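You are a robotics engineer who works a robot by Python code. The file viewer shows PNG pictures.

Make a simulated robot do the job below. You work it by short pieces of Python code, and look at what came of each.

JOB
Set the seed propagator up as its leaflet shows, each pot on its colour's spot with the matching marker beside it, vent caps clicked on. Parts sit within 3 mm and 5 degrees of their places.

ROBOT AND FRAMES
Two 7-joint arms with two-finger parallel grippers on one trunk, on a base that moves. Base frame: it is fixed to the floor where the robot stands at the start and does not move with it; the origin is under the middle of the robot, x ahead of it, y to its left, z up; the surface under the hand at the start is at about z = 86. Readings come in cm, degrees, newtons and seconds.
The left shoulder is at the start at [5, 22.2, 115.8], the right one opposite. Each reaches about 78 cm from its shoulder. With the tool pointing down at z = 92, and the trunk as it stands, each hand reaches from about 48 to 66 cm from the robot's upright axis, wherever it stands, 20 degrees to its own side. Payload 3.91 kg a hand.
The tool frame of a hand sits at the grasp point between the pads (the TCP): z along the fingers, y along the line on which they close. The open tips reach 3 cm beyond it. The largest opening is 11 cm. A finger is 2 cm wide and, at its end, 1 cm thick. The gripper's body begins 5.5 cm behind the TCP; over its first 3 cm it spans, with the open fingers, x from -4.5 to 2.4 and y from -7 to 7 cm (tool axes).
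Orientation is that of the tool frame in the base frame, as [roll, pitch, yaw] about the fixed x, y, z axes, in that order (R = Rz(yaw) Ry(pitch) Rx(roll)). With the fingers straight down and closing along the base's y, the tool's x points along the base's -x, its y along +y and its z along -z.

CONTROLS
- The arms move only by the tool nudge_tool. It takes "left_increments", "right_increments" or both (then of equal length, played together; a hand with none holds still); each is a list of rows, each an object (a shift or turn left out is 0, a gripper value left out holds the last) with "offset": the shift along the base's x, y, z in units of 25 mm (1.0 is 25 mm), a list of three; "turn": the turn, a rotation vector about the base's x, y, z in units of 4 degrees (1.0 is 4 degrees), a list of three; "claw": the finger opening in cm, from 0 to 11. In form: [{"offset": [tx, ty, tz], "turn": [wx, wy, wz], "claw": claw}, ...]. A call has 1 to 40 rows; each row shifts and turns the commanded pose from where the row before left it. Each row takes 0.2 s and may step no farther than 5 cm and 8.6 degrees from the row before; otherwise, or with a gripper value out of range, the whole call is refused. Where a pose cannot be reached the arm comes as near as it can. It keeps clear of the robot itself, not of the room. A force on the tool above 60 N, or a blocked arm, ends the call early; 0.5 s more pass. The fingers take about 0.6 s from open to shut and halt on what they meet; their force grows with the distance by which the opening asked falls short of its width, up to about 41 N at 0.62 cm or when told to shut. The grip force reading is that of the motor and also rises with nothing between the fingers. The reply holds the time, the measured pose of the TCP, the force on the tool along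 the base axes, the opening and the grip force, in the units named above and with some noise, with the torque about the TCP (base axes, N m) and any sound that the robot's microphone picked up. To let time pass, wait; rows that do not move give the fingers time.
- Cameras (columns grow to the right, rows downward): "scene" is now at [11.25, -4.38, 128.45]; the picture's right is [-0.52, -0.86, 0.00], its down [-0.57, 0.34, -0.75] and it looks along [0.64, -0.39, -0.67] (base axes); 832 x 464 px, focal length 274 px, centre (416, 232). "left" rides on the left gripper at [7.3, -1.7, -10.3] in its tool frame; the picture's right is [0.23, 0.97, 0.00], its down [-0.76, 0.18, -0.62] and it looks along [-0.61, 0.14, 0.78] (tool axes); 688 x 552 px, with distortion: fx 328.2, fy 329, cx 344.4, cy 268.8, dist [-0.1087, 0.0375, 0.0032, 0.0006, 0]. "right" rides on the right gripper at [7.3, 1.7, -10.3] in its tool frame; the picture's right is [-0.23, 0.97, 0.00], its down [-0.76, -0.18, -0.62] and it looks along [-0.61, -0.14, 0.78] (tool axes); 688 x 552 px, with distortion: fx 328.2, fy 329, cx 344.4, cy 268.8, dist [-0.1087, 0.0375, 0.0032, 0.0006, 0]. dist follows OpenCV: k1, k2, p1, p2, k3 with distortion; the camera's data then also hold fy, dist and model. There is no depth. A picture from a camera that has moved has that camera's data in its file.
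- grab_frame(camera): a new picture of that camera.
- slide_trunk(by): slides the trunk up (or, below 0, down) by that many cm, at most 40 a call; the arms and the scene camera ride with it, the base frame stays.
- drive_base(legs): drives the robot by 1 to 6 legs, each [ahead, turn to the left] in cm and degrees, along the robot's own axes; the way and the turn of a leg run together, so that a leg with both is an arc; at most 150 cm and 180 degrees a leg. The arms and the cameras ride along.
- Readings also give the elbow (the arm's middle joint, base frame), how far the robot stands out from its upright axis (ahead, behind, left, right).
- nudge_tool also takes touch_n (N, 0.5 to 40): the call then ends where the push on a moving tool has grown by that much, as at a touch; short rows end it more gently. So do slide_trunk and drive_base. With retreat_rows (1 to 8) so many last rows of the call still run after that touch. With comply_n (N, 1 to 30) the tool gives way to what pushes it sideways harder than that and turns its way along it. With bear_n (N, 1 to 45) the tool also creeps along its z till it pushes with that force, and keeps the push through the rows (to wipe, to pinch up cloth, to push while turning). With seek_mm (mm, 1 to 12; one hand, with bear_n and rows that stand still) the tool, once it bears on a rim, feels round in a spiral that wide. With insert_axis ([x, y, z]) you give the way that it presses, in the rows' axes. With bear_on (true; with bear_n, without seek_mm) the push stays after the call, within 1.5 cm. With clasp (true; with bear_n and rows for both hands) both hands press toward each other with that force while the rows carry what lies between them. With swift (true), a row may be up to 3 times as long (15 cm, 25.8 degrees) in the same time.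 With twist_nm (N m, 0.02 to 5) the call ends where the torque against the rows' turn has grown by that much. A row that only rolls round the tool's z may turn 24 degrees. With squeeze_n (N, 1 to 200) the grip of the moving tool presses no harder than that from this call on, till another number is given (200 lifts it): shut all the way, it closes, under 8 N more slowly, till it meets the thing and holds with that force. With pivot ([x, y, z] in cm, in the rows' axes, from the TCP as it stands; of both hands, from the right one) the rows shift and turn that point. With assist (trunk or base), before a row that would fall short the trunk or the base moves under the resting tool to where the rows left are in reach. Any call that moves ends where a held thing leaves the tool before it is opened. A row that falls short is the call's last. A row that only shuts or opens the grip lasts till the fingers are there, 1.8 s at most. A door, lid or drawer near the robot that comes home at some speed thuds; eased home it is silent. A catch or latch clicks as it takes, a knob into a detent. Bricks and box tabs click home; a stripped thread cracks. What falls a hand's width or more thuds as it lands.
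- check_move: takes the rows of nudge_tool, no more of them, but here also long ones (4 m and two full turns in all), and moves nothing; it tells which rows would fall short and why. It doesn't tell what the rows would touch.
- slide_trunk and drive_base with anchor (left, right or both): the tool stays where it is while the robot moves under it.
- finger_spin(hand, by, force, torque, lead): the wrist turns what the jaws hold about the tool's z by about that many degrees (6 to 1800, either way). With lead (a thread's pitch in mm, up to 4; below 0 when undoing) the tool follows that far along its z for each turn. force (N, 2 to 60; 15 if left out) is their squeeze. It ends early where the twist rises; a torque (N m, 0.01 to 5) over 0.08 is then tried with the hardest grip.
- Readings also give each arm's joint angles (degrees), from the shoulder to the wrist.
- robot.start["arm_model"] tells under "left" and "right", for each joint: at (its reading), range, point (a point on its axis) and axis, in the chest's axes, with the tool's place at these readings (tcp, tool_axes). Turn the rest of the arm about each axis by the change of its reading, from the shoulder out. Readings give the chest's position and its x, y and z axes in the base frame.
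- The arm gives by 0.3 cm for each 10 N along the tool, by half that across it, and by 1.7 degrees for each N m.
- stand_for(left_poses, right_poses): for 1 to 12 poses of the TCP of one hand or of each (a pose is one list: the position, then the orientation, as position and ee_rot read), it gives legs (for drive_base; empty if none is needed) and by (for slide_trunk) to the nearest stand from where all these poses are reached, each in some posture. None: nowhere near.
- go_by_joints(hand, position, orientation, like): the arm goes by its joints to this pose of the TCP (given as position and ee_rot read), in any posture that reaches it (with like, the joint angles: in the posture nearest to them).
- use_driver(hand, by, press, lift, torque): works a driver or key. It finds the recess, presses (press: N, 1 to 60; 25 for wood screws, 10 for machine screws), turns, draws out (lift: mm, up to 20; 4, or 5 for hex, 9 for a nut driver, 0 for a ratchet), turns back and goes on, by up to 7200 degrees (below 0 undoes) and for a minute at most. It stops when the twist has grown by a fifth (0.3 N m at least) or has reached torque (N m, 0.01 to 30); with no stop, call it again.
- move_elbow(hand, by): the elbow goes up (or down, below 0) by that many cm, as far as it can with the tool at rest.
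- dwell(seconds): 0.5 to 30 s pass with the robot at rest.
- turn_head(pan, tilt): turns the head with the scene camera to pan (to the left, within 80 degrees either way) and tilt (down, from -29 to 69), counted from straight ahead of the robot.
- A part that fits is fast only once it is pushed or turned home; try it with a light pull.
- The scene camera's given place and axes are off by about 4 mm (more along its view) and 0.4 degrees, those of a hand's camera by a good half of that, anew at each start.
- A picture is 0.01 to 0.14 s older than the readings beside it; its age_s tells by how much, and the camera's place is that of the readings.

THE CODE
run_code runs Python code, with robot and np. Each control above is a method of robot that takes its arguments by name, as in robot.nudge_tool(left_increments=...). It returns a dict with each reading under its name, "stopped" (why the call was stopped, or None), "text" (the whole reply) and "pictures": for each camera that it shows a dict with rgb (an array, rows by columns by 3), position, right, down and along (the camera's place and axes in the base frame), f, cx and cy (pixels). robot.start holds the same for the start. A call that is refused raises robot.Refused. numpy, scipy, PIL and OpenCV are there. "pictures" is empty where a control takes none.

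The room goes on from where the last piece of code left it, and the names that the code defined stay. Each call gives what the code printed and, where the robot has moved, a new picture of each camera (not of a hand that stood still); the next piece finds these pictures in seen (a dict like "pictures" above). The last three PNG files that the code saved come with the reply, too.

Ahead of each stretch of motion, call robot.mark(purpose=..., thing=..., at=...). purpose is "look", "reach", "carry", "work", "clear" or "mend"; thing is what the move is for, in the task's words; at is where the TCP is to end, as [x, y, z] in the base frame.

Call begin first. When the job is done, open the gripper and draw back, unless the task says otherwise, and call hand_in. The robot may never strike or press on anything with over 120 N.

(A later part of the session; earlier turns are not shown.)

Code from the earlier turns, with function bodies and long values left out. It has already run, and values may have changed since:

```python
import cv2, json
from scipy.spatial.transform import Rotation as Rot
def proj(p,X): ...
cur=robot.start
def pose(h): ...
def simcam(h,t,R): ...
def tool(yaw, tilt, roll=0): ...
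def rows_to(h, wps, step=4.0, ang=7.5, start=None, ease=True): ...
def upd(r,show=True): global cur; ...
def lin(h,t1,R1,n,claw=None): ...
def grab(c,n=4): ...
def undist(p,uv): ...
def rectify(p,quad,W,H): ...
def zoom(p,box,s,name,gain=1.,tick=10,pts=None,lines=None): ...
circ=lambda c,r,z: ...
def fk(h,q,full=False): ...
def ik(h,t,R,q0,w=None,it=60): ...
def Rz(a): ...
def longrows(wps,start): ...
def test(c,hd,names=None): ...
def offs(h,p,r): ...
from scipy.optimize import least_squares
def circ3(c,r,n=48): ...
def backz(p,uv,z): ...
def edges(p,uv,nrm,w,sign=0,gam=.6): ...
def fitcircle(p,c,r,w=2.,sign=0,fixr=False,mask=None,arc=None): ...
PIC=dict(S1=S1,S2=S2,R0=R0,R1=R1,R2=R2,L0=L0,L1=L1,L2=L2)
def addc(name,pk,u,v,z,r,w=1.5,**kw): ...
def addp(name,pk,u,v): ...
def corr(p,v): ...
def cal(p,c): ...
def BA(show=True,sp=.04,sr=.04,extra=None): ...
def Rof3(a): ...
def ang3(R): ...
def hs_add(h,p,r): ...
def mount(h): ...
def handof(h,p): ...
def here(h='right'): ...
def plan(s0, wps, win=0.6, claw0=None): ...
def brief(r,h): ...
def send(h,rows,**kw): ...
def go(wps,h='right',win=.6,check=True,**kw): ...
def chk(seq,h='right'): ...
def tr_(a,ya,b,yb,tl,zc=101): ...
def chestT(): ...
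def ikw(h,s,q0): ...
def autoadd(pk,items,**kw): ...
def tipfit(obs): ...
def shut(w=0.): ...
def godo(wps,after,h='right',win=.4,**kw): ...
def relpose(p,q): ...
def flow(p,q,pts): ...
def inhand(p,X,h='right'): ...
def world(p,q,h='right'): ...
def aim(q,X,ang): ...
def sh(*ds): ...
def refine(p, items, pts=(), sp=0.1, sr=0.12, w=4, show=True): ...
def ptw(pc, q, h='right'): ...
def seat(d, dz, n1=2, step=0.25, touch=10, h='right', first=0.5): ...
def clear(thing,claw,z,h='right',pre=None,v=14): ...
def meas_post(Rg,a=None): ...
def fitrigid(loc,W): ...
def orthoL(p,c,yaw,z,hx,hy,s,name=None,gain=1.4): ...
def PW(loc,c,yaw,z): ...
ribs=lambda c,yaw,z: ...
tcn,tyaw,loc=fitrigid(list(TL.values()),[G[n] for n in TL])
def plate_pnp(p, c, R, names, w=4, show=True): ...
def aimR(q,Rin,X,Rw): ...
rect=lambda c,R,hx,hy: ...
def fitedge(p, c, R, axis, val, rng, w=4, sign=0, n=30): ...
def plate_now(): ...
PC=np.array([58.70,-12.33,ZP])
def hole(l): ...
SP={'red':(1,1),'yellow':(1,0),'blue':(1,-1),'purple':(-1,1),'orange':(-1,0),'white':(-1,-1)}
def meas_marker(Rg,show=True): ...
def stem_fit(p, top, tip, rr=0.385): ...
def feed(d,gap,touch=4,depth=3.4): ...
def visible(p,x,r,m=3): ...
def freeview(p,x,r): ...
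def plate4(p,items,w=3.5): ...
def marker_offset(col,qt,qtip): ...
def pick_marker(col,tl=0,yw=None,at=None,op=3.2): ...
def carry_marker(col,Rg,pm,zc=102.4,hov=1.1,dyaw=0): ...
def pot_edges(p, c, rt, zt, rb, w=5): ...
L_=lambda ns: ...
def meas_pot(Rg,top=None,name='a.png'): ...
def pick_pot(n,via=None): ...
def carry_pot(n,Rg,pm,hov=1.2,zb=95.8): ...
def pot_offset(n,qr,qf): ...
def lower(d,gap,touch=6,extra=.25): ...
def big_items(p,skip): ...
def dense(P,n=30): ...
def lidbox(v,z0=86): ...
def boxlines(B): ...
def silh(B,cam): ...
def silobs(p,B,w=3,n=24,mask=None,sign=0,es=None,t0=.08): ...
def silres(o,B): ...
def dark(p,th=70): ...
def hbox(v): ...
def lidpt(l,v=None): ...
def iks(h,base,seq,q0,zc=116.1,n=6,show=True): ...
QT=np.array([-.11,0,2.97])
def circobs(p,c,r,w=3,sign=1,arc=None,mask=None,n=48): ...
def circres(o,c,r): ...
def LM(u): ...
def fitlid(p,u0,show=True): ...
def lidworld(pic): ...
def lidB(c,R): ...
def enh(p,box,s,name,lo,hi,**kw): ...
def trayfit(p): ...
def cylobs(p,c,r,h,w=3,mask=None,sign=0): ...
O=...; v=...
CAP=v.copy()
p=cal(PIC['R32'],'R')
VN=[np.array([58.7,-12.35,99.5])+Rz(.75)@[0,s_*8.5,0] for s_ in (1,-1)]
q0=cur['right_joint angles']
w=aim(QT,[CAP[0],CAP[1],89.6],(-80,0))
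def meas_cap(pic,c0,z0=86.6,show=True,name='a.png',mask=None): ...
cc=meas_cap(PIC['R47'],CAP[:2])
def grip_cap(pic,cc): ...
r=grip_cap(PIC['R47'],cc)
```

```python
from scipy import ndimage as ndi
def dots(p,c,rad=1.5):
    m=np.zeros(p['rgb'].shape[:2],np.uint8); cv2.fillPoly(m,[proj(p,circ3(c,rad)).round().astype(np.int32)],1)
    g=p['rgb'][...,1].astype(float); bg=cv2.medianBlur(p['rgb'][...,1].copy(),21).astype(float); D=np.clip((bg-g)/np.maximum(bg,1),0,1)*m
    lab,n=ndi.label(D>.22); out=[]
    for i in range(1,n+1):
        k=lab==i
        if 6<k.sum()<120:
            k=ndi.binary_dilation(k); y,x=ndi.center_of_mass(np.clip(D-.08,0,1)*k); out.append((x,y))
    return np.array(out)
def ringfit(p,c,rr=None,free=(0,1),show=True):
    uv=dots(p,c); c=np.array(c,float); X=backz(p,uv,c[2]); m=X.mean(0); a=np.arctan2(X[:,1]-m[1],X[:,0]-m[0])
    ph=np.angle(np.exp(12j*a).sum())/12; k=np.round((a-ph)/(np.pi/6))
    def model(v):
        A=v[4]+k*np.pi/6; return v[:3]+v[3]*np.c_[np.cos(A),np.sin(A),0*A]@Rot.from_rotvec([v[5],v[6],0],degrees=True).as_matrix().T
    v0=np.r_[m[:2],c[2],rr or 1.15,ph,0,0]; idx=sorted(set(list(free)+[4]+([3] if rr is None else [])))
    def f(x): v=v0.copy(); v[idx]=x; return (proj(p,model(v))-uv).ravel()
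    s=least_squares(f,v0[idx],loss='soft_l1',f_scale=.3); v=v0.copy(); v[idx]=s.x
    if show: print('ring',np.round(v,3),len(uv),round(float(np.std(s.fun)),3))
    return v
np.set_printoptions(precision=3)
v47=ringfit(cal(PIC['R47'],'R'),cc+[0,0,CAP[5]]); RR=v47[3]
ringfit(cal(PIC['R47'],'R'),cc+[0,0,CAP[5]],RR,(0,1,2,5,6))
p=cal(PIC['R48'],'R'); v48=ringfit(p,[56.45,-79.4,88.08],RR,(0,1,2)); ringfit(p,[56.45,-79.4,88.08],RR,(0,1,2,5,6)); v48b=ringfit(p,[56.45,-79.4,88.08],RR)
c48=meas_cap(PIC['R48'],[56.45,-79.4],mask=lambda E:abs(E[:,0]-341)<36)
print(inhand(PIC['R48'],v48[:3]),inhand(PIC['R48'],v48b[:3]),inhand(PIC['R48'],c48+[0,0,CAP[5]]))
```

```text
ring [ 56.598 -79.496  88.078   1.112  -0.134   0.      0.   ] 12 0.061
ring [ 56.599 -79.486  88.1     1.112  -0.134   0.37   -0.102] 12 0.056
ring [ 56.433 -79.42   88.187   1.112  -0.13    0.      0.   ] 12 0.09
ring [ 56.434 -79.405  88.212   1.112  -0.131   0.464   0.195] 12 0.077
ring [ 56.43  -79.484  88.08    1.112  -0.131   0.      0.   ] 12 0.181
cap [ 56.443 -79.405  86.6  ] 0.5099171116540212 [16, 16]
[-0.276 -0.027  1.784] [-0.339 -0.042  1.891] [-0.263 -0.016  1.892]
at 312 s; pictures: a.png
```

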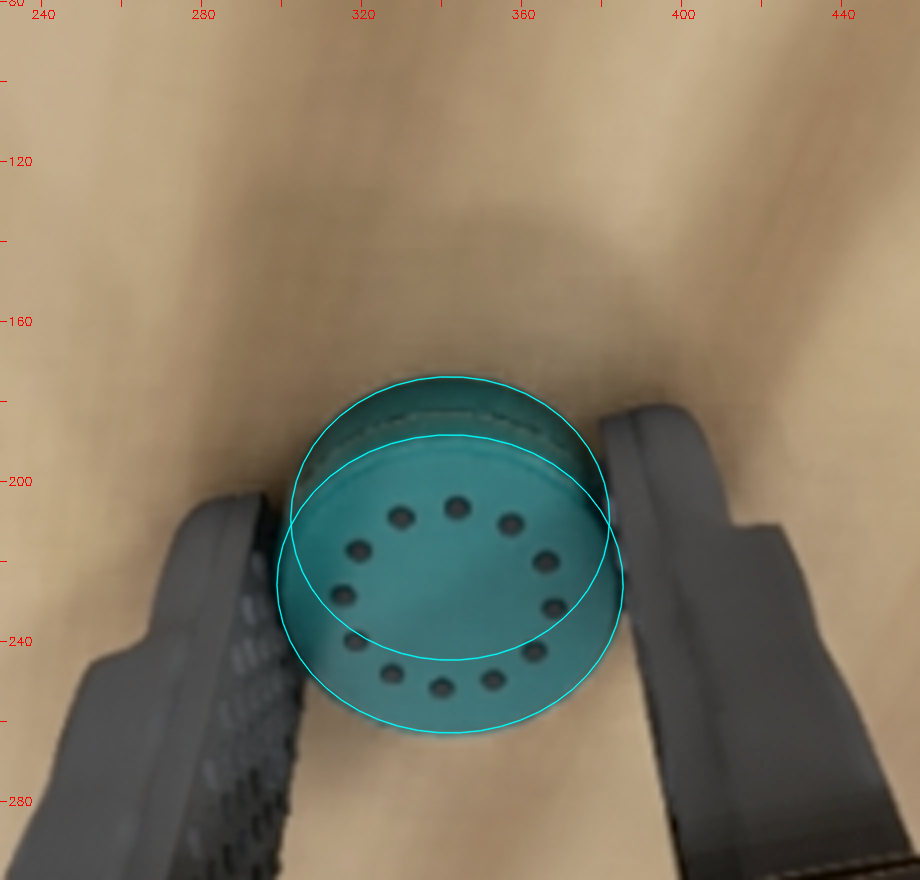

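```python
def carry_cap(pic,ctop,V,yaw,what):
    s=here(); qt=inhand(pic,ctop); qb=inhand(pic,ctop-[0,0,1.53]); ang=(yaw,s[4],s[5]); w=aim(qb,[V[0],V[1],101.7],ang); zc=w[2]+1.2
    robot.mark(purpose='carry',thing=what,at=[float(w[0]),float(w[1]),float(w[2]-2.6)])
    m=np.array([s[0]+(w[0]-s[0])*.45,-42,zc,(s[3]+yaw)/2,s[4],s[5]])
    r=go([((s[0],s[1],s[2]+4,*s[3:]),11),(m,21),((w[0],w[1],zc,*ang),20),(w,7)],win=.6)
    return qt,qb
qt,qb=carry_cap(PIC['R48'],v48[:3],VN[0],-55,'vent cap onto the left vent')
PIC['R49']=grab('right',4); PIC['S_l']=grab('scene',5); p=cal(PIC['R49'],'R')
print(qt,qb,world(PIC['R49'],qb))
zoom(p,(260,110,420,290),5,'a.png',1.4,10,lines=[circ3(world(PIC['R49'],qb),CAP[4]),circ3(VN[0],1.39),circ3(VN[0]-[0,0,.5],1.39)])
zoom(cal(PIC['S_l'],'S'),(350,135,410,185),16,'b.png',1.4,5,lines=[circ3(world(PIC['R49'],qb),CAP[4]),circ3(VN[0],1.39),circ3(VN[0]-[0,0,.5],1.39)])
```

```text
t 317.7 stop None pos [58.4, -3.7, 104.86] F [-0.7, -0.3, -1.0] T [0.0, 0.01, 0.01] gap 3.55 24.0 q [93.7, 22.6, -77.0, 41.2, -98.7, 101.9, -53.4] elb [47.28, -30.07, 118.27] chest z 115.93 []
   at [ 58.396  -3.745 104.993 -55.141  -0.065   0.094]
[-0.276 -0.027  1.784] [-0.275 -0.033  3.314] [ 58.528  -3.983 101.679]
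at 318 s; pictures: scene, right, a.png, b.png
```

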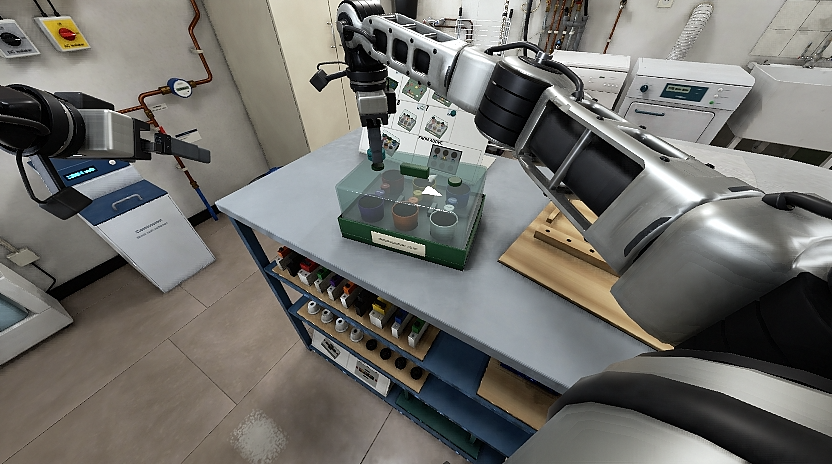

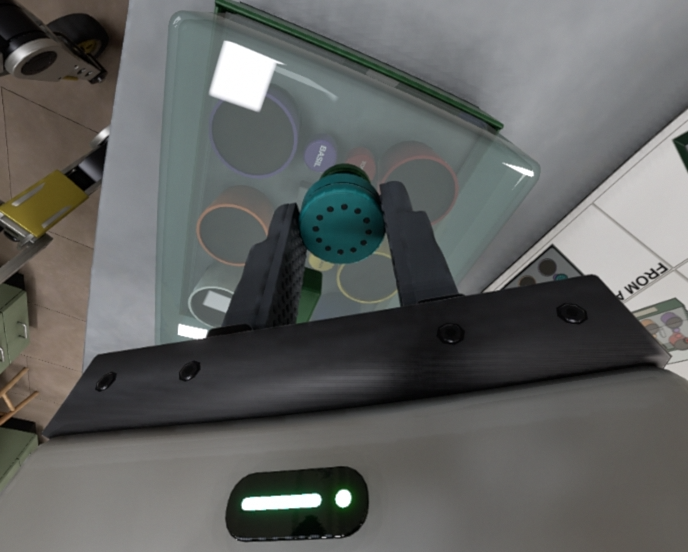

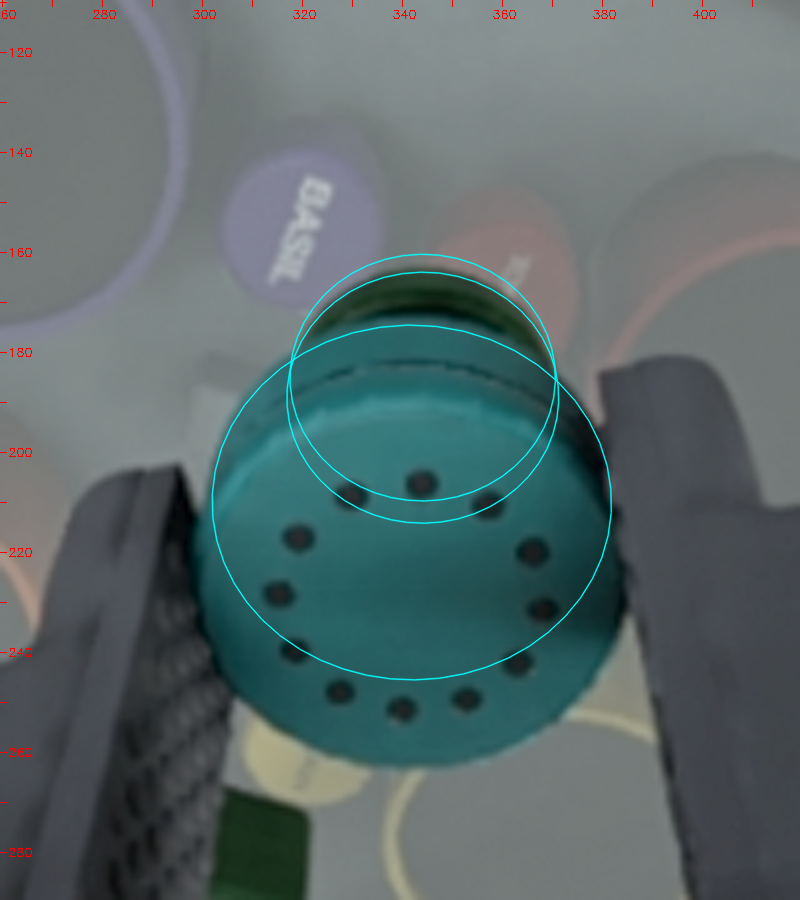

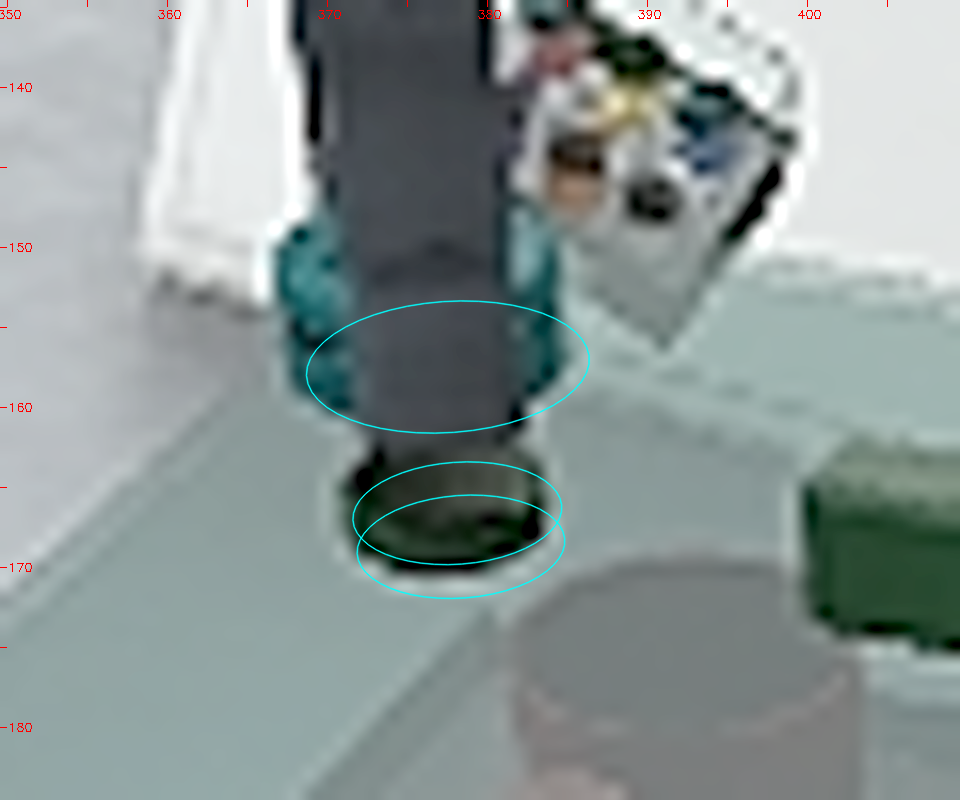

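```python
def neckfit(pic,V,ztop,masks):
    p=cal(pic,'R'); yw=ang3(handof('right',pic)[1])[0]; c=np.r_[V[:2],ztop]
    for w in (5,2.5,1.5):
        o=circobs(p,c,1.39,w,sign=1,arc=(yw+180,52),n=120)
        s=least_squares(lambda v:circres(o,np.r_[v,ztop],1.39),c[:2],loss='cauchy',f_scale=.4); c[:2]=s.x
    return c,np.median(abs(s.fun)),len(o[1])
p=cal(PIC['R49'],'R')
v=np.array([58.7,-12.35,.75,99.0])
for w in (6,3,1.5):
    B=lidbox([*v[:3],18.56,26.5,8.44],v[3]-8.44)
    o1=silobs(p,B,w,n=50,es=[(7,4),(5,6),(6,7)],mask=lambda E:(E[:,1]<270)|(E[:,0]<200))
    s=least_squares(lambda v:np.concatenate([silres(o,lidbox([*v[:3],18.56,26.5,8.44],v[3]-8.44)) for o in o1]),v,loss='cauchy',f_scale=.6); v=s.x
print('lid',v,np.median(abs(s.fun)),[len(o[2]) for o in o1],'neck by lid',np.r_[v[:2],0]+Rz(v[2])@[0,8.5,0])
for z in (98.9,99.0,99.1,99.2): print(neckfit(PIC['R49'],VN[0],z,None))
vr=ringfit(p,world(PIC['R49'],qt),RR,(0,1,2))
def lat(pS,c,r,h,rows):
    # sideways centre of an upright cylinder from its left and right silhouettes in the scene picture
    d=c-pS['position']; e=np.array([-d[1],d[0],0]); e/=np.linalg.norm(e); out=[]
    for sg in (1,-1):
        X=np.array([c+sg*r*e+[0,0,z] for z in rows]); uv=proj(pS,X); dv=(proj(pS,X+.1*sg*e)-uv)/.1; nr=dv/np.linalg.norm(dv,axis=1)[:,None]
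        E,g=edges(pS,uv,nr,2.5,1); out.append(sg*np.median(r+((E-uv)*nr).sum(1)/np.linalg.norm(dv,axis=1)))
    return e,np.mean(out)+c@e,(out[0]-out[1])/2
pS=cal(PIC['S_l'],'S'); cb=world(PIC['R49'],qb)
a=lat(pS,cb,1.83,1.5,np.linspace(.5,1.3,5)); b=lat(pS,np.r_[VN[0][:2],99.1],1.39,.5,np.linspace(.2,.5,4)); print(a,b,'neck-cap sideways',b[1]-a[1])
zoom(p,(140,0,560,340),2.5,'a.png',1.2,20,lines=boxlines(B))
```

```text
lid [ 58.671 -12.174   0.655  99.264] 0.12230362931838816 [45, 11, 47] neck by lid [58.574 -3.674  0.   ]
(array([58.65 , -4.021, 98.9  ]), np.float64(0.059375563525505146), 34)
(array([58.638, -3.987, 99.   ]), np.float64(0.06230901738425891), 34)
(array([58.627, -3.953, 99.1  ]), np.float64(0.059458452011389495), 34)
(array([58.615, -3.919, 99.2  ]), np.float64(0.05672389850170634), 34)
ring [ 58.531  -3.978 103.222   1.112  -0.22    0.      0.   ] 13 1.529
(array([-0.509,  0.861,  0.   ]), np.float64(-32.94514328830161), np.float64(1.7770823872596804)) (array([-0.51,  0.86,  0.  ]), np.float64(-33.04375357318543), np.float64(1.335416587146078)) neck-cap sideways -0.09861028488381862
at 318 s; pictures: a.png
```

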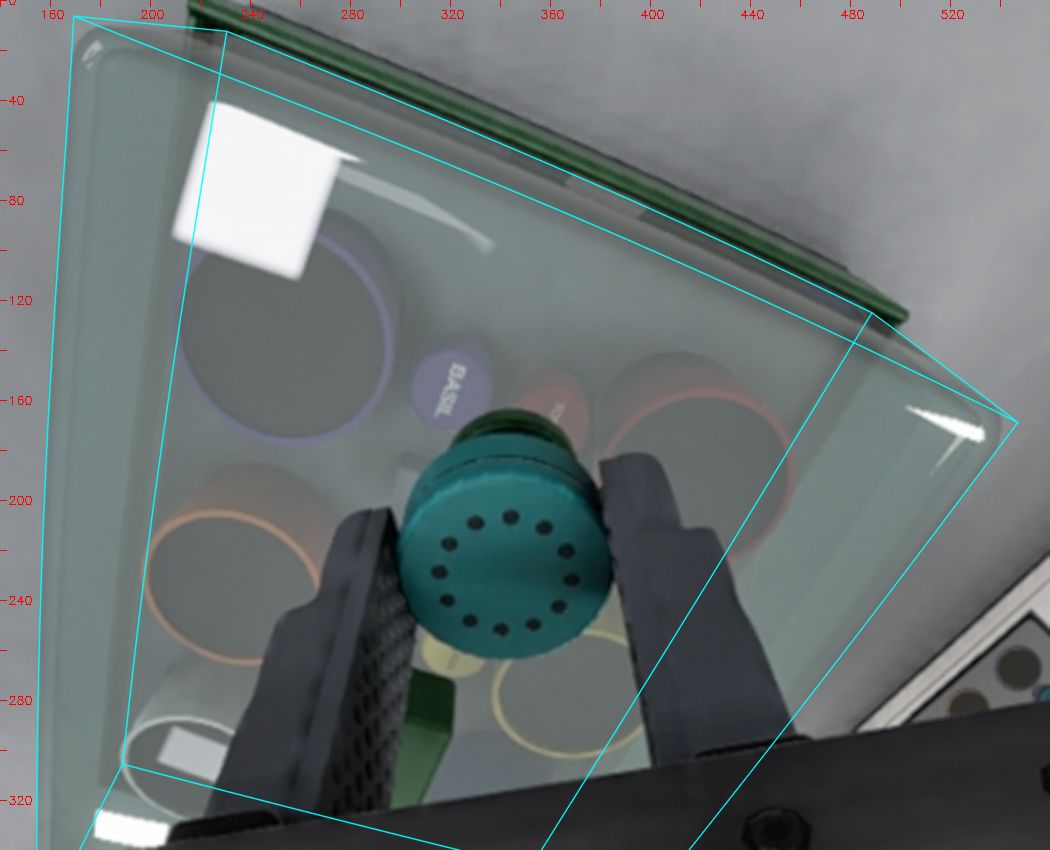

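```python
LID49=v.copy()
rows=sh(*[(.055,.0,-.5)]*2)+sh((0,0,-.4),(0,0,-.3))+sh(*[(0,0,-.2)]*6)
r=send('right',rows,touch_n=5,squeeze_n=200)
print(r['text'][-600:])
PIC['R50']=grab('right',4); PIC['S_m']=grab('scene',5); p=cal(PIC['R50'],'R')
def lidtop(p,v):
    v=np.array(v,float)
    for w in (6,3,1.5):
        B=lidbox([*v[:3],18.56,26.5,8.44],v[3]-8.44)
        o1=silobs(p,B,w,n=50,es=[(7,4),(5,6),(6,7)],mask=lambda E:(E[:,1]<270)|(E[:,0]<200))
        s=least_squares(lambda v:np.concatenate([silres(o,lidbox([*v[:3],18.56,26.5,8.44],v[3]-8.44)) for o in o1]),v,loss='cauchy',f_scale=.6); v=s.x
    print('lid',v,np.median(abs(s.fun)),[len(o[2]) for o in o1]); return v
v=lidtop(p,LID49); print('cap bottom',world(PIC['R50'],qb)); ringfit(p,world(PIC['R50'],qt),RR,(0,1,2,5,6))
zoom(cal(PIC['S_m'],'S'),(350,135,410,185),16,'b.png',1.4,5)
zoom(p,(260,110,420,290),5,'a.png',1.4,10)
```

```text
t 320.4 stop stopped in row 10 (right hand): the force on the tool changed by as much as was asked; the commanded pose now lies on the row's line, as far along as the tool got pos [58.42, -3.79, 102.36] F [-0.3, 0.4, 1.8] T [0.02, 0.01, -0.01] gap 3.52 39.7 q [91.1, 23.7, -77.3, 43.0, -99.0, 99.3, -52.9] elb [47.68, -30.1, 116.77] chest z 115.93 ["stopped in row 10 (right hand): the force on the tool changed by as much as was asked; the commanded pose now lies on the row's line, as far along as the tool got"]
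   at [ 58.648  -3.685 102.547 -55.007  -0.208   0.319]
int angles: [91.1, 23.7, -77.3, 43.0, -99.0, 99.3, -52.9]
right_elbow: [47.68, -30.1, 116.77]
right joints allow a turn about the tool's z of: [230.0, -110.0]
trunk travel left (down, up): [-40.1, 8.1]
robot x, y, heading: [1.93, -37.65, 53.3]
stands out: [69.8, 29.3, 43.2, 38.7]
chest position: [2.12, -37.56, 115.93]
chest axes: [[0.5959, 0.8031, 0.0001], [-0.8031, 0.5959, -0.0001], [-0.0002, 0.0, 1.0]]
head pan, tilt: [-31.1, 41.7]
stopped in row 10 (right hand): the force on the tool changed by as much as was asked; the commanded pose now lies on the row's line, as far along as the tool got
lid [ 58.782 -12.105   0.596  99.198] 0.17411043581809327 [39, 6, 47]
cap bottom [58.788 -3.909 99.232]
ring [ 58.781  -3.885 100.822   1.112  -0.218   0.882   0.318] 13 1.558
at 320 s; pictures: scene, right, b.png, a.png
```

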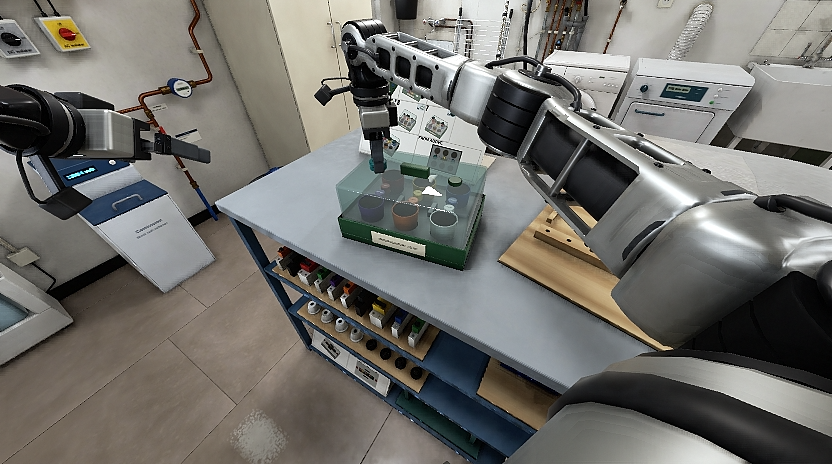

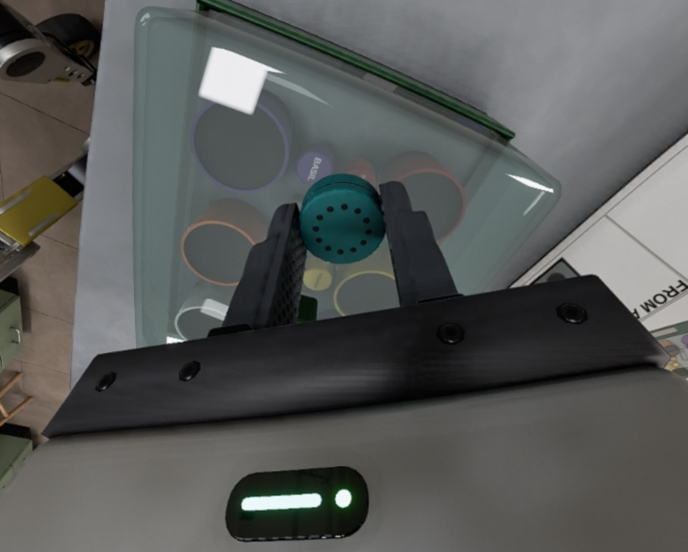

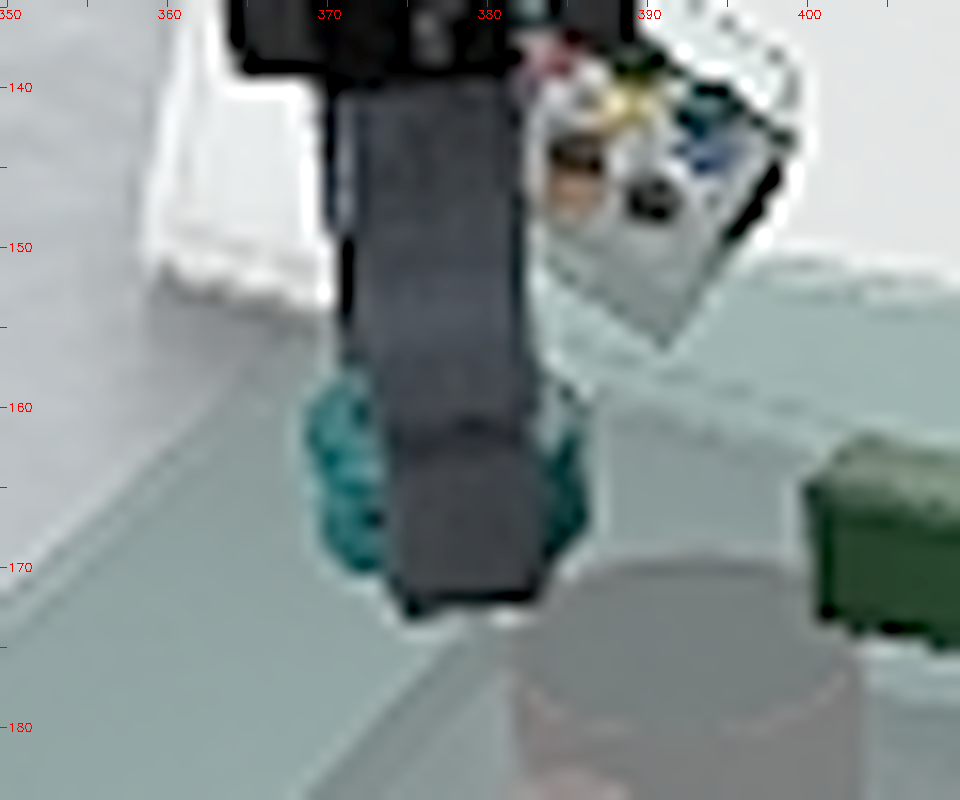

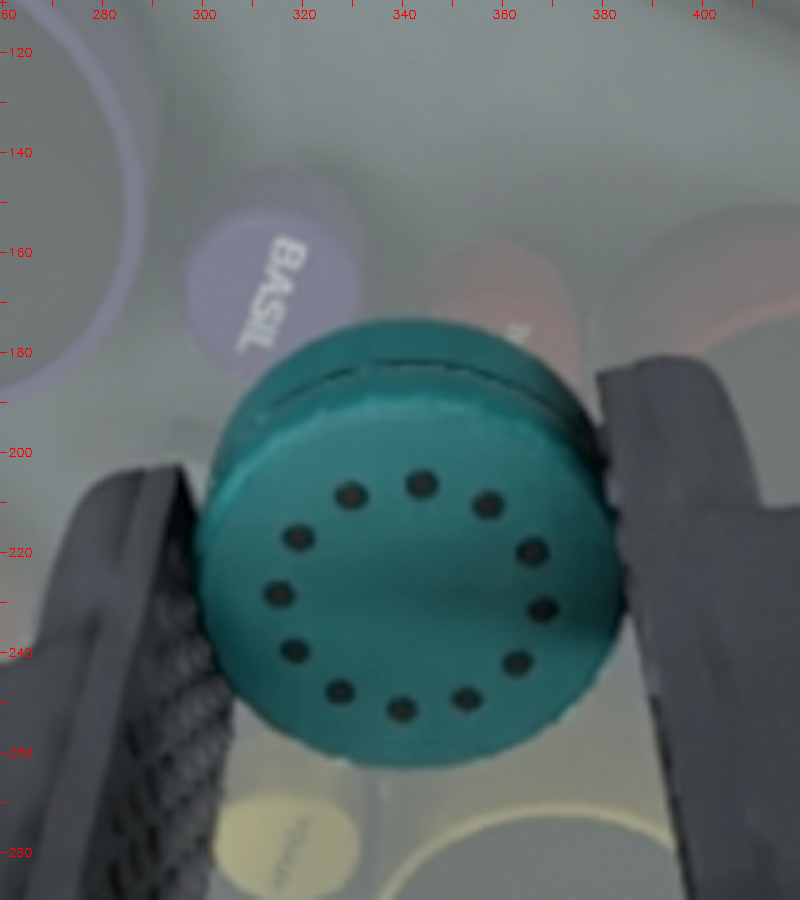

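```python
s=here(); robot.mark(purpose='work',thing='vent cap',at=[float(s[0]),float(s[1]),float(s[2]-.15)])
r=send('right',sh(*[(0,0,0)]*6),bear_n=20)
print([l for l in r['text'].split('\n') if not l.startswith(('left','right_','chest','head','stands','robot x','trunk'))]); print({k:v for k,v in r.items() if 'sound' in k or 'heard' in k})
PIC['R51']=grab('right',4); p=cal(PIC['R51'],'R'); v=lidtop(p,v); print('cap bottom',world(PIC['R51'],qb)); vr=ringfit(p,world(PIC['R51'],qt),RR,(0,1,2)); print(inhand(PIC['R51'],vr[:3]),qt)
```

```text
t 321.7 stop None pos [58.46, -3.69, 102.3] F [-0.3, 0.3, 20.0] T [-0.15, -0.01, 0.02] gap 3.52 40.4 q [90.9, 23.3, -77.4, 42.2, -99.1, 99.0, -53.4] elb [47.72, -30.21, 117.05] chest z 115.98 ['heard: snap']
   at [ 58.389  -3.666 102.34  -55.02   -0.173   0.374]
['time: 321.7', "right joints allow a turn about the tool's z of: [220.0, -120.0]", 'heard: snap']
{'heard': 'snap'}
lid [ 58.489 -12.132   0.509  99.008] 0.15156264717235718 [39, 6, 45]
cap bottom [58.532 -3.89  99.025]
ring [ 58.53   -3.888 100.575   1.112  -0.219   0.      0.   ] 13 1.548
[-0.268 -0.023  1.763] [-0.276 -0.027  1.784]
at 322 s; pictures: scene
```

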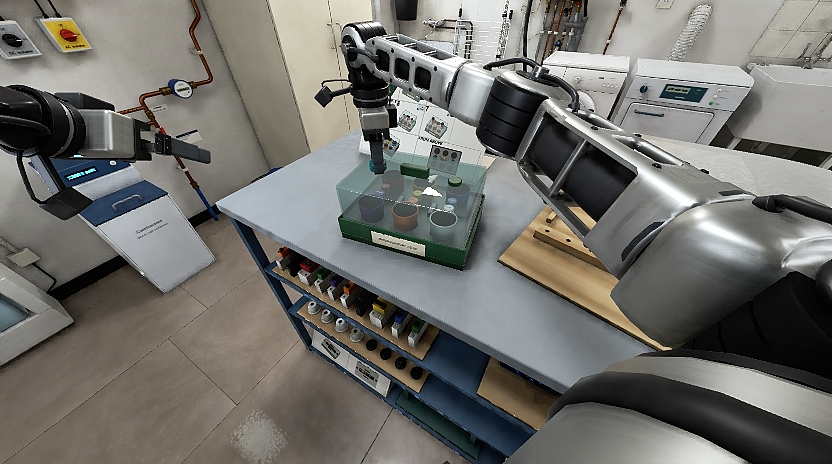

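```python
robot.mark(purpose='work',thing='vent cap',at=[58.45,-3.7,102.6])
r=send('right',sh((0,0,.12),(0,0,.12),(0,0,0),(0,0,0),(0,0,0)))
PIC['R52']=grab('right',4); p=cal(PIC['R52'],'R'); v=lidtop(p,v); print('cap bottom',world(PIC['R52'],qb))
```

```text
t 322.8 stop None pos [58.47, -3.68, 102.3] F [-0.5, 0.1, 14.2] T [-0.06, 0.02, 0.0] gap 3.52 40.0 q [91.0, 23.4, -77.4, 42.3, -99.0, 99.0, -53.3] elb [47.72, -30.21, 117.05] chest z 115.97 []
   at [ 58.399  -3.666 102.347 -55.007  -0.206   0.316]
lid [ 58.542 -12.121   0.527  99.106] 0.1447889669801149 [39, 6, 46]
cap bottom [58.538 -3.891 99.032]
at 323 s; pictures: scene
```

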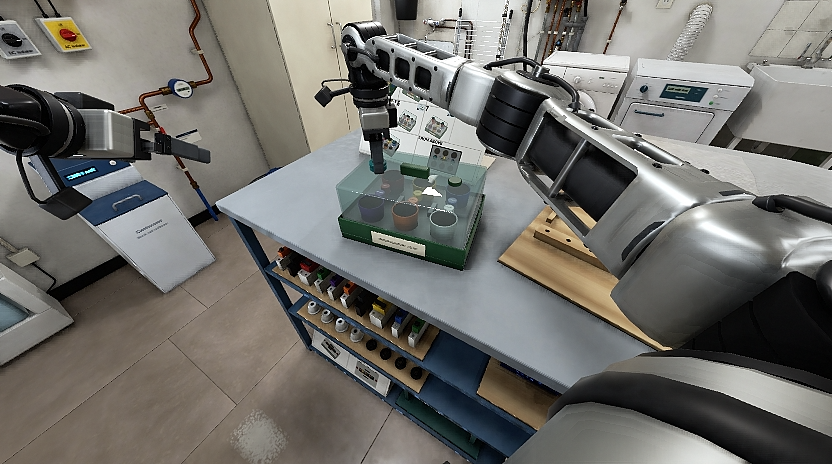

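```python
r=send('right',sh((0,0,.3),(0,0,.3),(0,0,.22),(0,0,0),(0,0,0),(0,0,0),(0,0,0)))
PIC['R53']=grab('right',4); p=cal(PIC['R53'],'R'); v=lidtop(p,v); print('cap bottom',world(PIC['R53'],qb))
```

```text
t 324.3 stop None pos [58.47, -3.68, 102.32] F [-0.6, 1.7, 3.9] T [0.09, -0.05, -0.01] gap 3.52 39.8 q [91.1, 23.6, -77.4, 42.7, -98.9, 99.2, -53.1] elb [47.78, -30.43, 116.79] chest z 115.97 []
   at [ 58.432  -3.689 102.395 -54.995  -0.221   0.265]
lid [ 58.583 -12.146   0.576  99.162] 0.1806710543152643 [39, 7, 45]
cap bottom [58.568 -3.914 99.081]
at 324 s; pictures: scene
```

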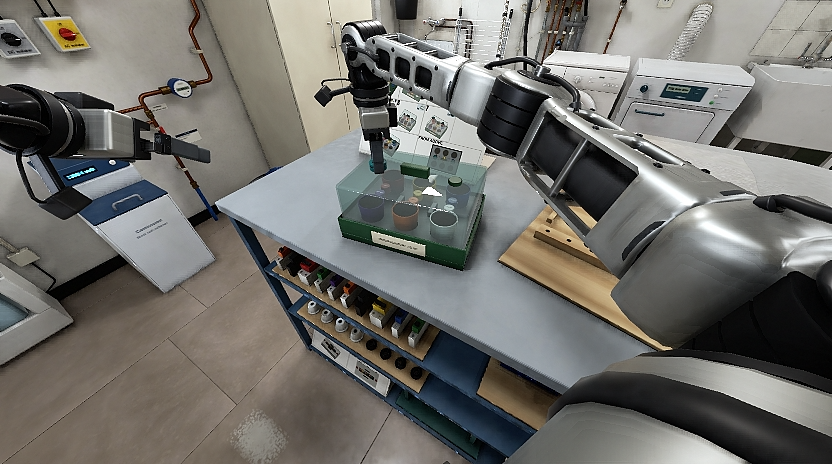

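```python
r=send('right',sh((0,.03,.28),(0,.02,.26),(0,0,0),(0,0,0),(0,0,0),(0,0,0)))
PIC['R54']=grab('right',4); p=cal(PIC['R54'],'R'); v=lidtop(p,v); print('cap bottom',world(PIC['R54'],qb))
```

```text
t 325.6 stop None pos [58.64, -3.78, 102.72] F [-0.6, -0.7, -2.6] T [0.14, 0.06, 0.06] gap 3.52 39.5 q [91.3, 23.7, -77.3, 42.7, -98.8, 99.6, -53.2] elb [47.7, -30.37, 116.86] chest z 115.97 []
   at [ 58.543  -3.834 102.66  -54.957  -0.326   0.036]
lid [ 58.657 -12.287   0.872  99.408] 0.21014216677074435 [39, 4, 45]
cap bottom [58.665 -4.062 99.344]
at 326 s; pictures: scene
```

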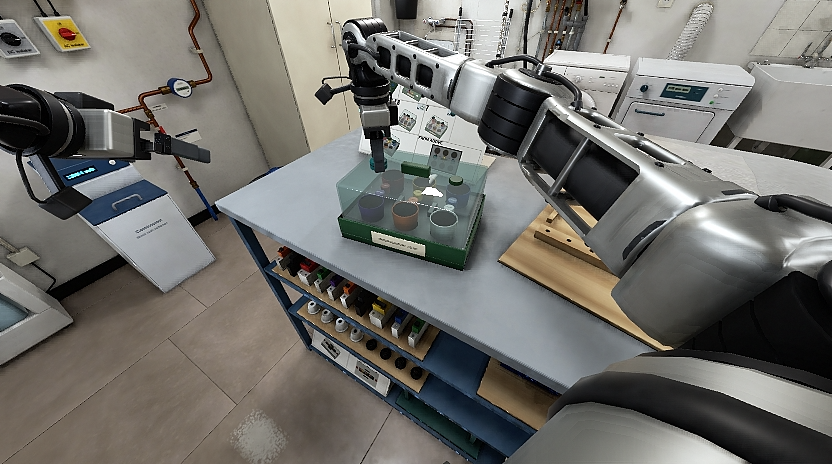

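```python
def refpos(p):
    out=[]
    for n_ in ('purple','orange','red'):
        X=hole((5.6*SP[n_][0],8*SP[n_][1])); X[2]=94.47
        f_=fitcircle(p,X,2.5,3,fixr=True,sign=1); out.append((f_[0]-X)[:2])
    X=hole((-1.4,8)); X[2]=94.05; f_=fitcircle(p,X,1.08,4,fixr=True,mask=lambda e:e[:,1]<176); out.append((f_[0]-X)[:2])
    return np.array(out)
for k in ('R49','R50','R51','R53','R54'):
    p=cal(PIC[k],'R'); vv=lidtop(p,LID49); o=refpos(p); e=fitedge(p,np.r_[tcn[:2],91.3],Rz(tyaw),1,14,(-8,8),4,1)
    print('  ',k,o.ravel(),e,'lid-ref',vv[:2]-np.median(o,0)-PC[:2],'cap-ref',world(PIC[k],qb)[:2]-np.median(o,0)-hole((0,8.5))[:2])
```

```text
lid [ 58.671 -12.174   0.655  99.264] 0.12149453562490618 [45, 11, 47]
   R49 [-0.144 -0.313 -0.105 -0.1    0.07  -0.086 -0.057 -0.187] (14.22, -0.74, 15) lid-ref [0.052 0.3  ] cap-ref [ 0.011 -0.01 ]
lid [ 58.782 -12.105   0.596  99.198] 0.17411043581809327 [39, 6, 47]
   R50 [-0.064 -0.235 -0.025 -0.002  0.13   0.013  0.106 -0.157] (14.015, 0.02, 25) lid-ref [0.041 0.304] cap-ref [0.15  0.001]
lid [ 58.489 -12.132   0.509  99.008] 0.14895561762062723 [39, 6, 45]
   R51 [-0.279 -0.213 -0.24   0.037 -0.143  0.017 -0.113 -0.117] (14.005, 0.17, 29) lid-ref [-0.019  0.248] cap-ref [ 0.126 -0.009]
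lid [ 58.583 -12.146   0.576  99.162] 0.18043522860521413 [39, 7, 45]
   R53 [-0.26  -0.261 -0.22  -0.007 -0.086 -0.017 -0.09  -0.175] (13.991, 0.16, 30) lid-ref [0.038 0.281] cap-ref [0.125 0.013]
lid [ 58.657 -12.287   0.873  99.408] 0.212651538117926 [39, 4, 45]
   R54 [-0.262 -0.271 -0.221 -0.032 -0.1   -0.019 -0.093 -0.167] (13.977, 0.19, 29) lid-ref [0.117 0.142] cap-ref [ 0.226 -0.132]
at 326 s; pictures: none, as the robot has not moved
```

```python
r=send('right',sh((-.1,.12,-.15),(0,0,-.2),(0,0,-.15)))
PIC['R55']=grab('right',4); p=cal(PIC['R55'],'R'); vv=lidtop(p,LID49); o=refpos(p)
print('lid-ref',vv[:2]-np.median(o,0)-PC[:2],'cap-ref',world(PIC['R55'],qb)[:2]-np.median(o,0)-hole((0,8.5))[:2],world(PIC['R55'],qb))
```

```text
t 326.3 stop None pos [58.57, -3.6, 102.4] F [-0.2, -1.4, 0.8] T [-0.07, -0.09, 0.01] gap 3.52 39.9 q [91.2, 22.9, -77.6, 41.7, -99.1, 99.3, -53.4] elb [47.7, -29.91, 116.93] chest z 115.98 []
   at [ 58.482  -3.726 102.314 -54.889   0.126   0.13 ]
lid [ 58.642 -12.197   0.807  99.073] 0.1667109230771146 [39, 6, 45]
lid-ref [0.084 0.307] cap-ref [0.167 0.033] [58.624 -3.972 99.001]
at 326 s; pictures: scene
```

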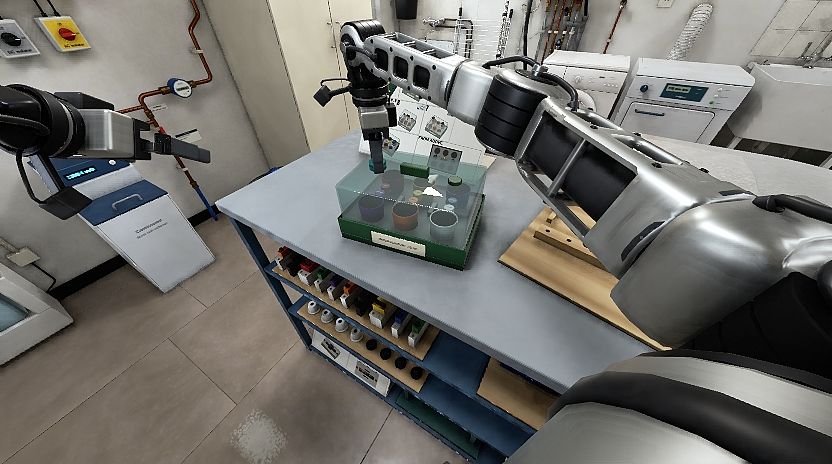

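```python
r=clear('vent cap',5.8,105.8)
PIC['R56']=grab('right',4)
c2=meas_cap(PIC['R47'],CAP[2:4],name='b.png')
w=aim(QT,[c2[0],c2[1],89.6],(-65,0))
robot.mark(purpose='reach',thing='second vent cap',at=[float(w[0]),float(w[1]),89.9])
r=go([((61,-36,105.8,-58,0),21,5.8),((w[0],w[1],97,-65,0),21,5.8),(w,9,5.8)],win=.6,squeeze_n=200)
PIC['R57']=grab('right',3); PIC['S_n']=grab('scene',5)
cc=meas_cap(PIC['R57'],c2); print(world(PIC['R57'],QT))
zoom(cal(PIC['R56'],'R'),(130,0,560,340),2.4,'b.png',1.2,20)
zoom(cal(PIC['S_n'],'S'),(325,140,500,280),6,'c.png',1.2,10)
```

```text
t 328.1 stop None pos [58.51, -3.67, 105.75] F [0.3, -0.6, -0.2] T [0.05, -0.02, -0.02] gap 5.84 0.1 q [94.9, 21.4, -77.4, 38.6, -98.7, 102.4, -54.9] elb [47.12, -29.43, 118.77] chest z 115.97 []
   at [ 58.633  -3.517 105.632 -54.992   0.271   0.198]
cap [ 67.128 -82.827  86.6  ] 0.13758697935774997 [19, 23]
t 333.3 stop None pos [66.83, -82.8, 92.64] F [0.7, -0.2, -0.9] T [0.02, -0.01, 0.02] gap 5.84 0.1 q [94.5, 109.0, -105.6, 33.5, -81.2, 83.1, -137.5] elb [41.7, -70.18, 115.23] chest z 116.2 []
   at [ 67.097 -82.689  92.637 -64.896  -0.514  -0.257]
cap [ 67.185 -82.595  86.6  ] 0.13417061192228047 [18, 22]
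[ 67.12  -82.77   89.666]
at 333 s; pictures: scene, right, a.png, b.png, c.png
```

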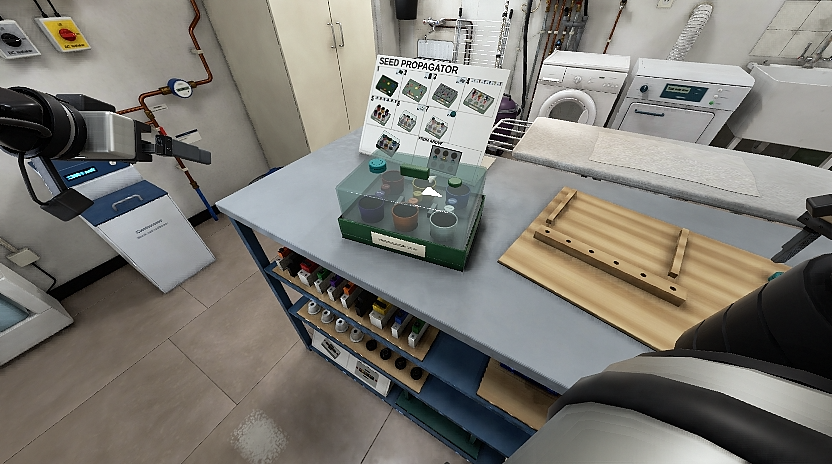

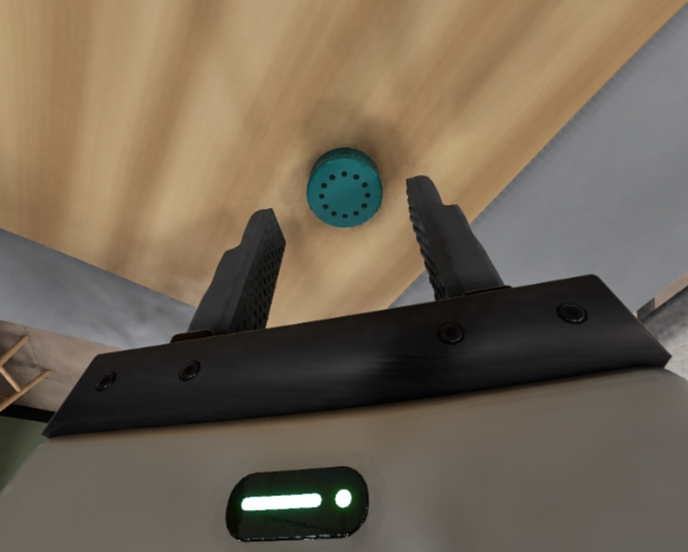

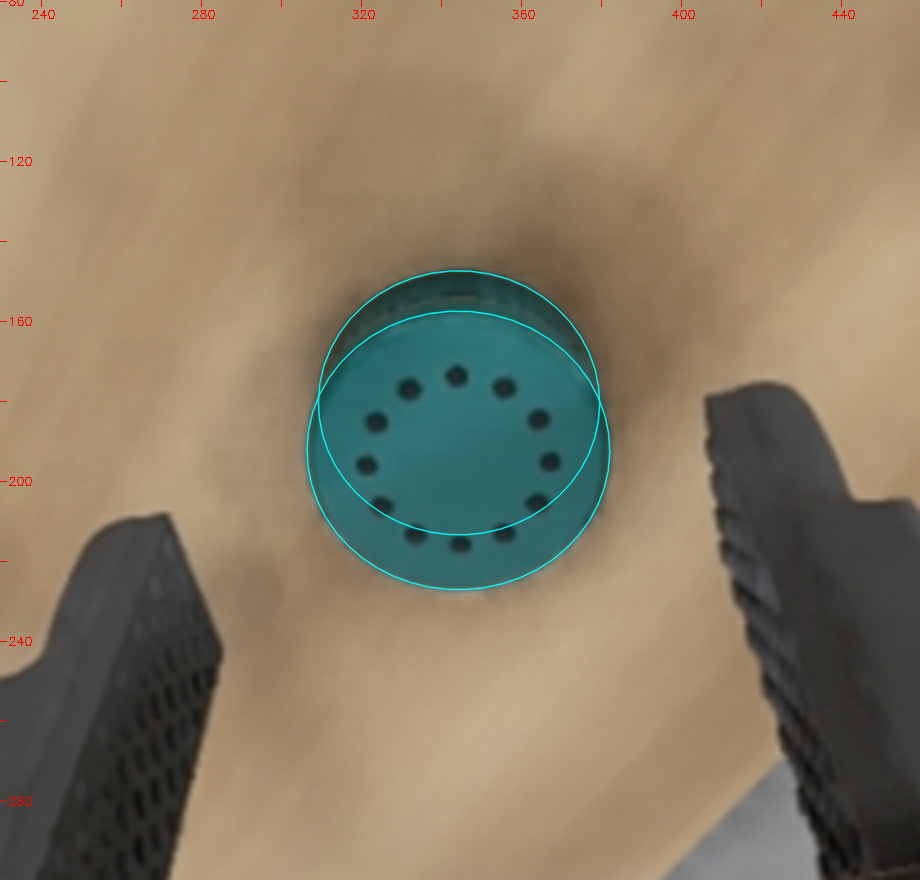

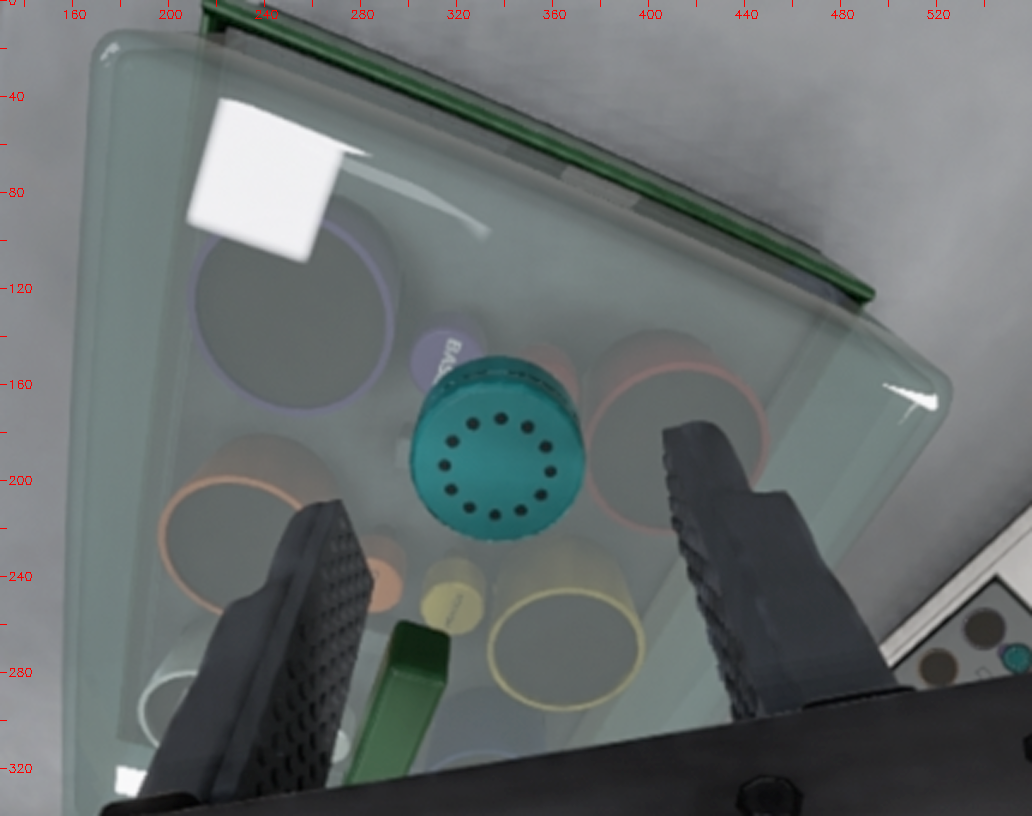

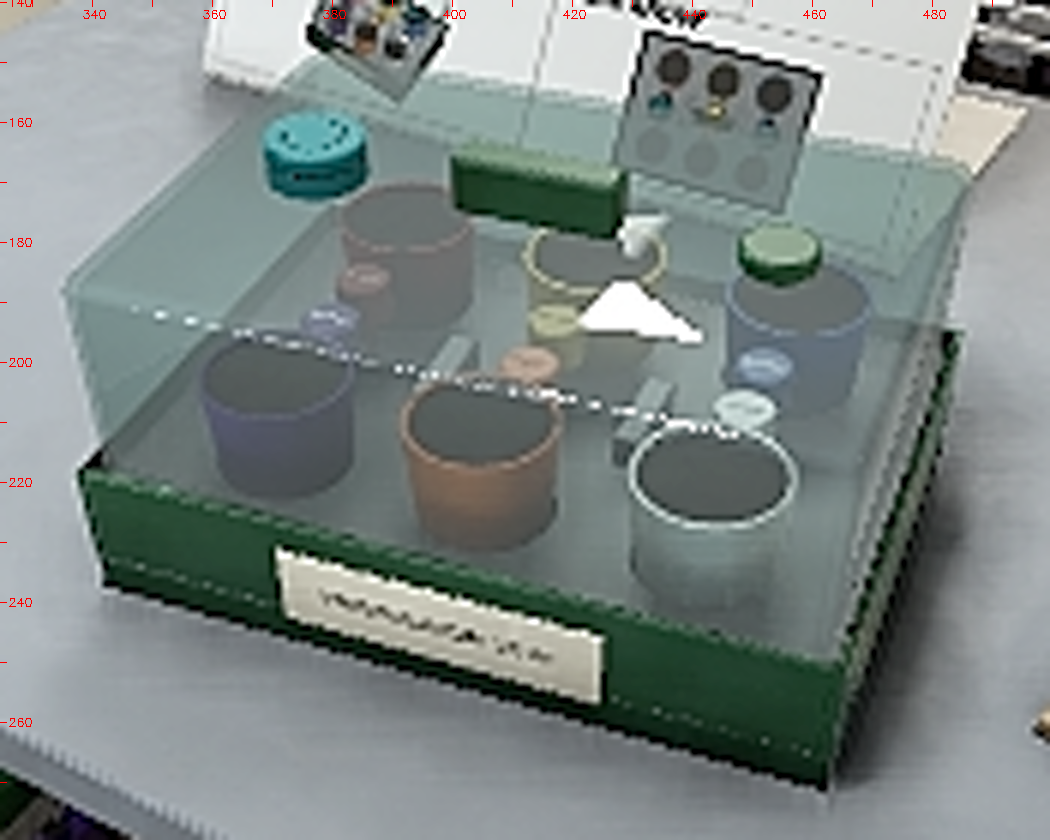

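```python
r=grip_cap(PIC['R57'],cc)
PIC['R58']=grab('right',4); p=cal(PIC['R58'],'R'); print(world(PIC['R58'],QT))
_dots=dots
def dots(p,c,rad=1.42): return _dots(p,c,rad)
t=world(PIC['R58'],QT); v58=ringfit(p,[t[0],t[1],88.15],RR,(0,1,2)); v58=ringfit(p,v58[:3],RR,(0,1,2)); ringfit(p,v58[:3],RR,(0,1,2,5,6)); print(inhand(PIC['R58'],v58[:3]))
```

```text
t 335.0 stop None pos [66.95, -82.67, 90.03] F [-0.4, 0.6, 0.7] T [0.04, 0.04, 0.03] gap 5.84 0.1 q [101.4, 108.7, -113.7, 32.6, -80.9, 80.5, -137.8] elb [41.71, -69.74, 113.83] chest z 116.0 []
   at [ 66.877 -82.576  89.973 -65.004  -0.444  -0.149]
t 335.9 stop None pos [66.96, -82.67, 90.03] F [0.1, -0.3, 1.0] T [0.03, -0.01, 0.02] gap 3.61 23.5 q [101.4, 108.8, -113.6, 32.6, -80.9, 80.5, -137.8] elb [41.71, -69.74, 113.83] chest z 116.0 []
   at [ 66.887 -82.577  89.964 -65.005  -0.442  -0.152]
[ 66.917 -82.659  86.993]
ring [ 66.949 -82.786  88.09    1.112   0.233   0.      0.   ] 12 0.081
ring [ 66.949 -82.786  88.09    1.112   0.233   0.      0.   ] 12 0.081
ring [ 66.946 -82.768  88.12    1.112   0.233   0.53    0.171] 12 0.063
[-0.23  -0.027  1.872]
at 336 s; pictures: scene, right
```

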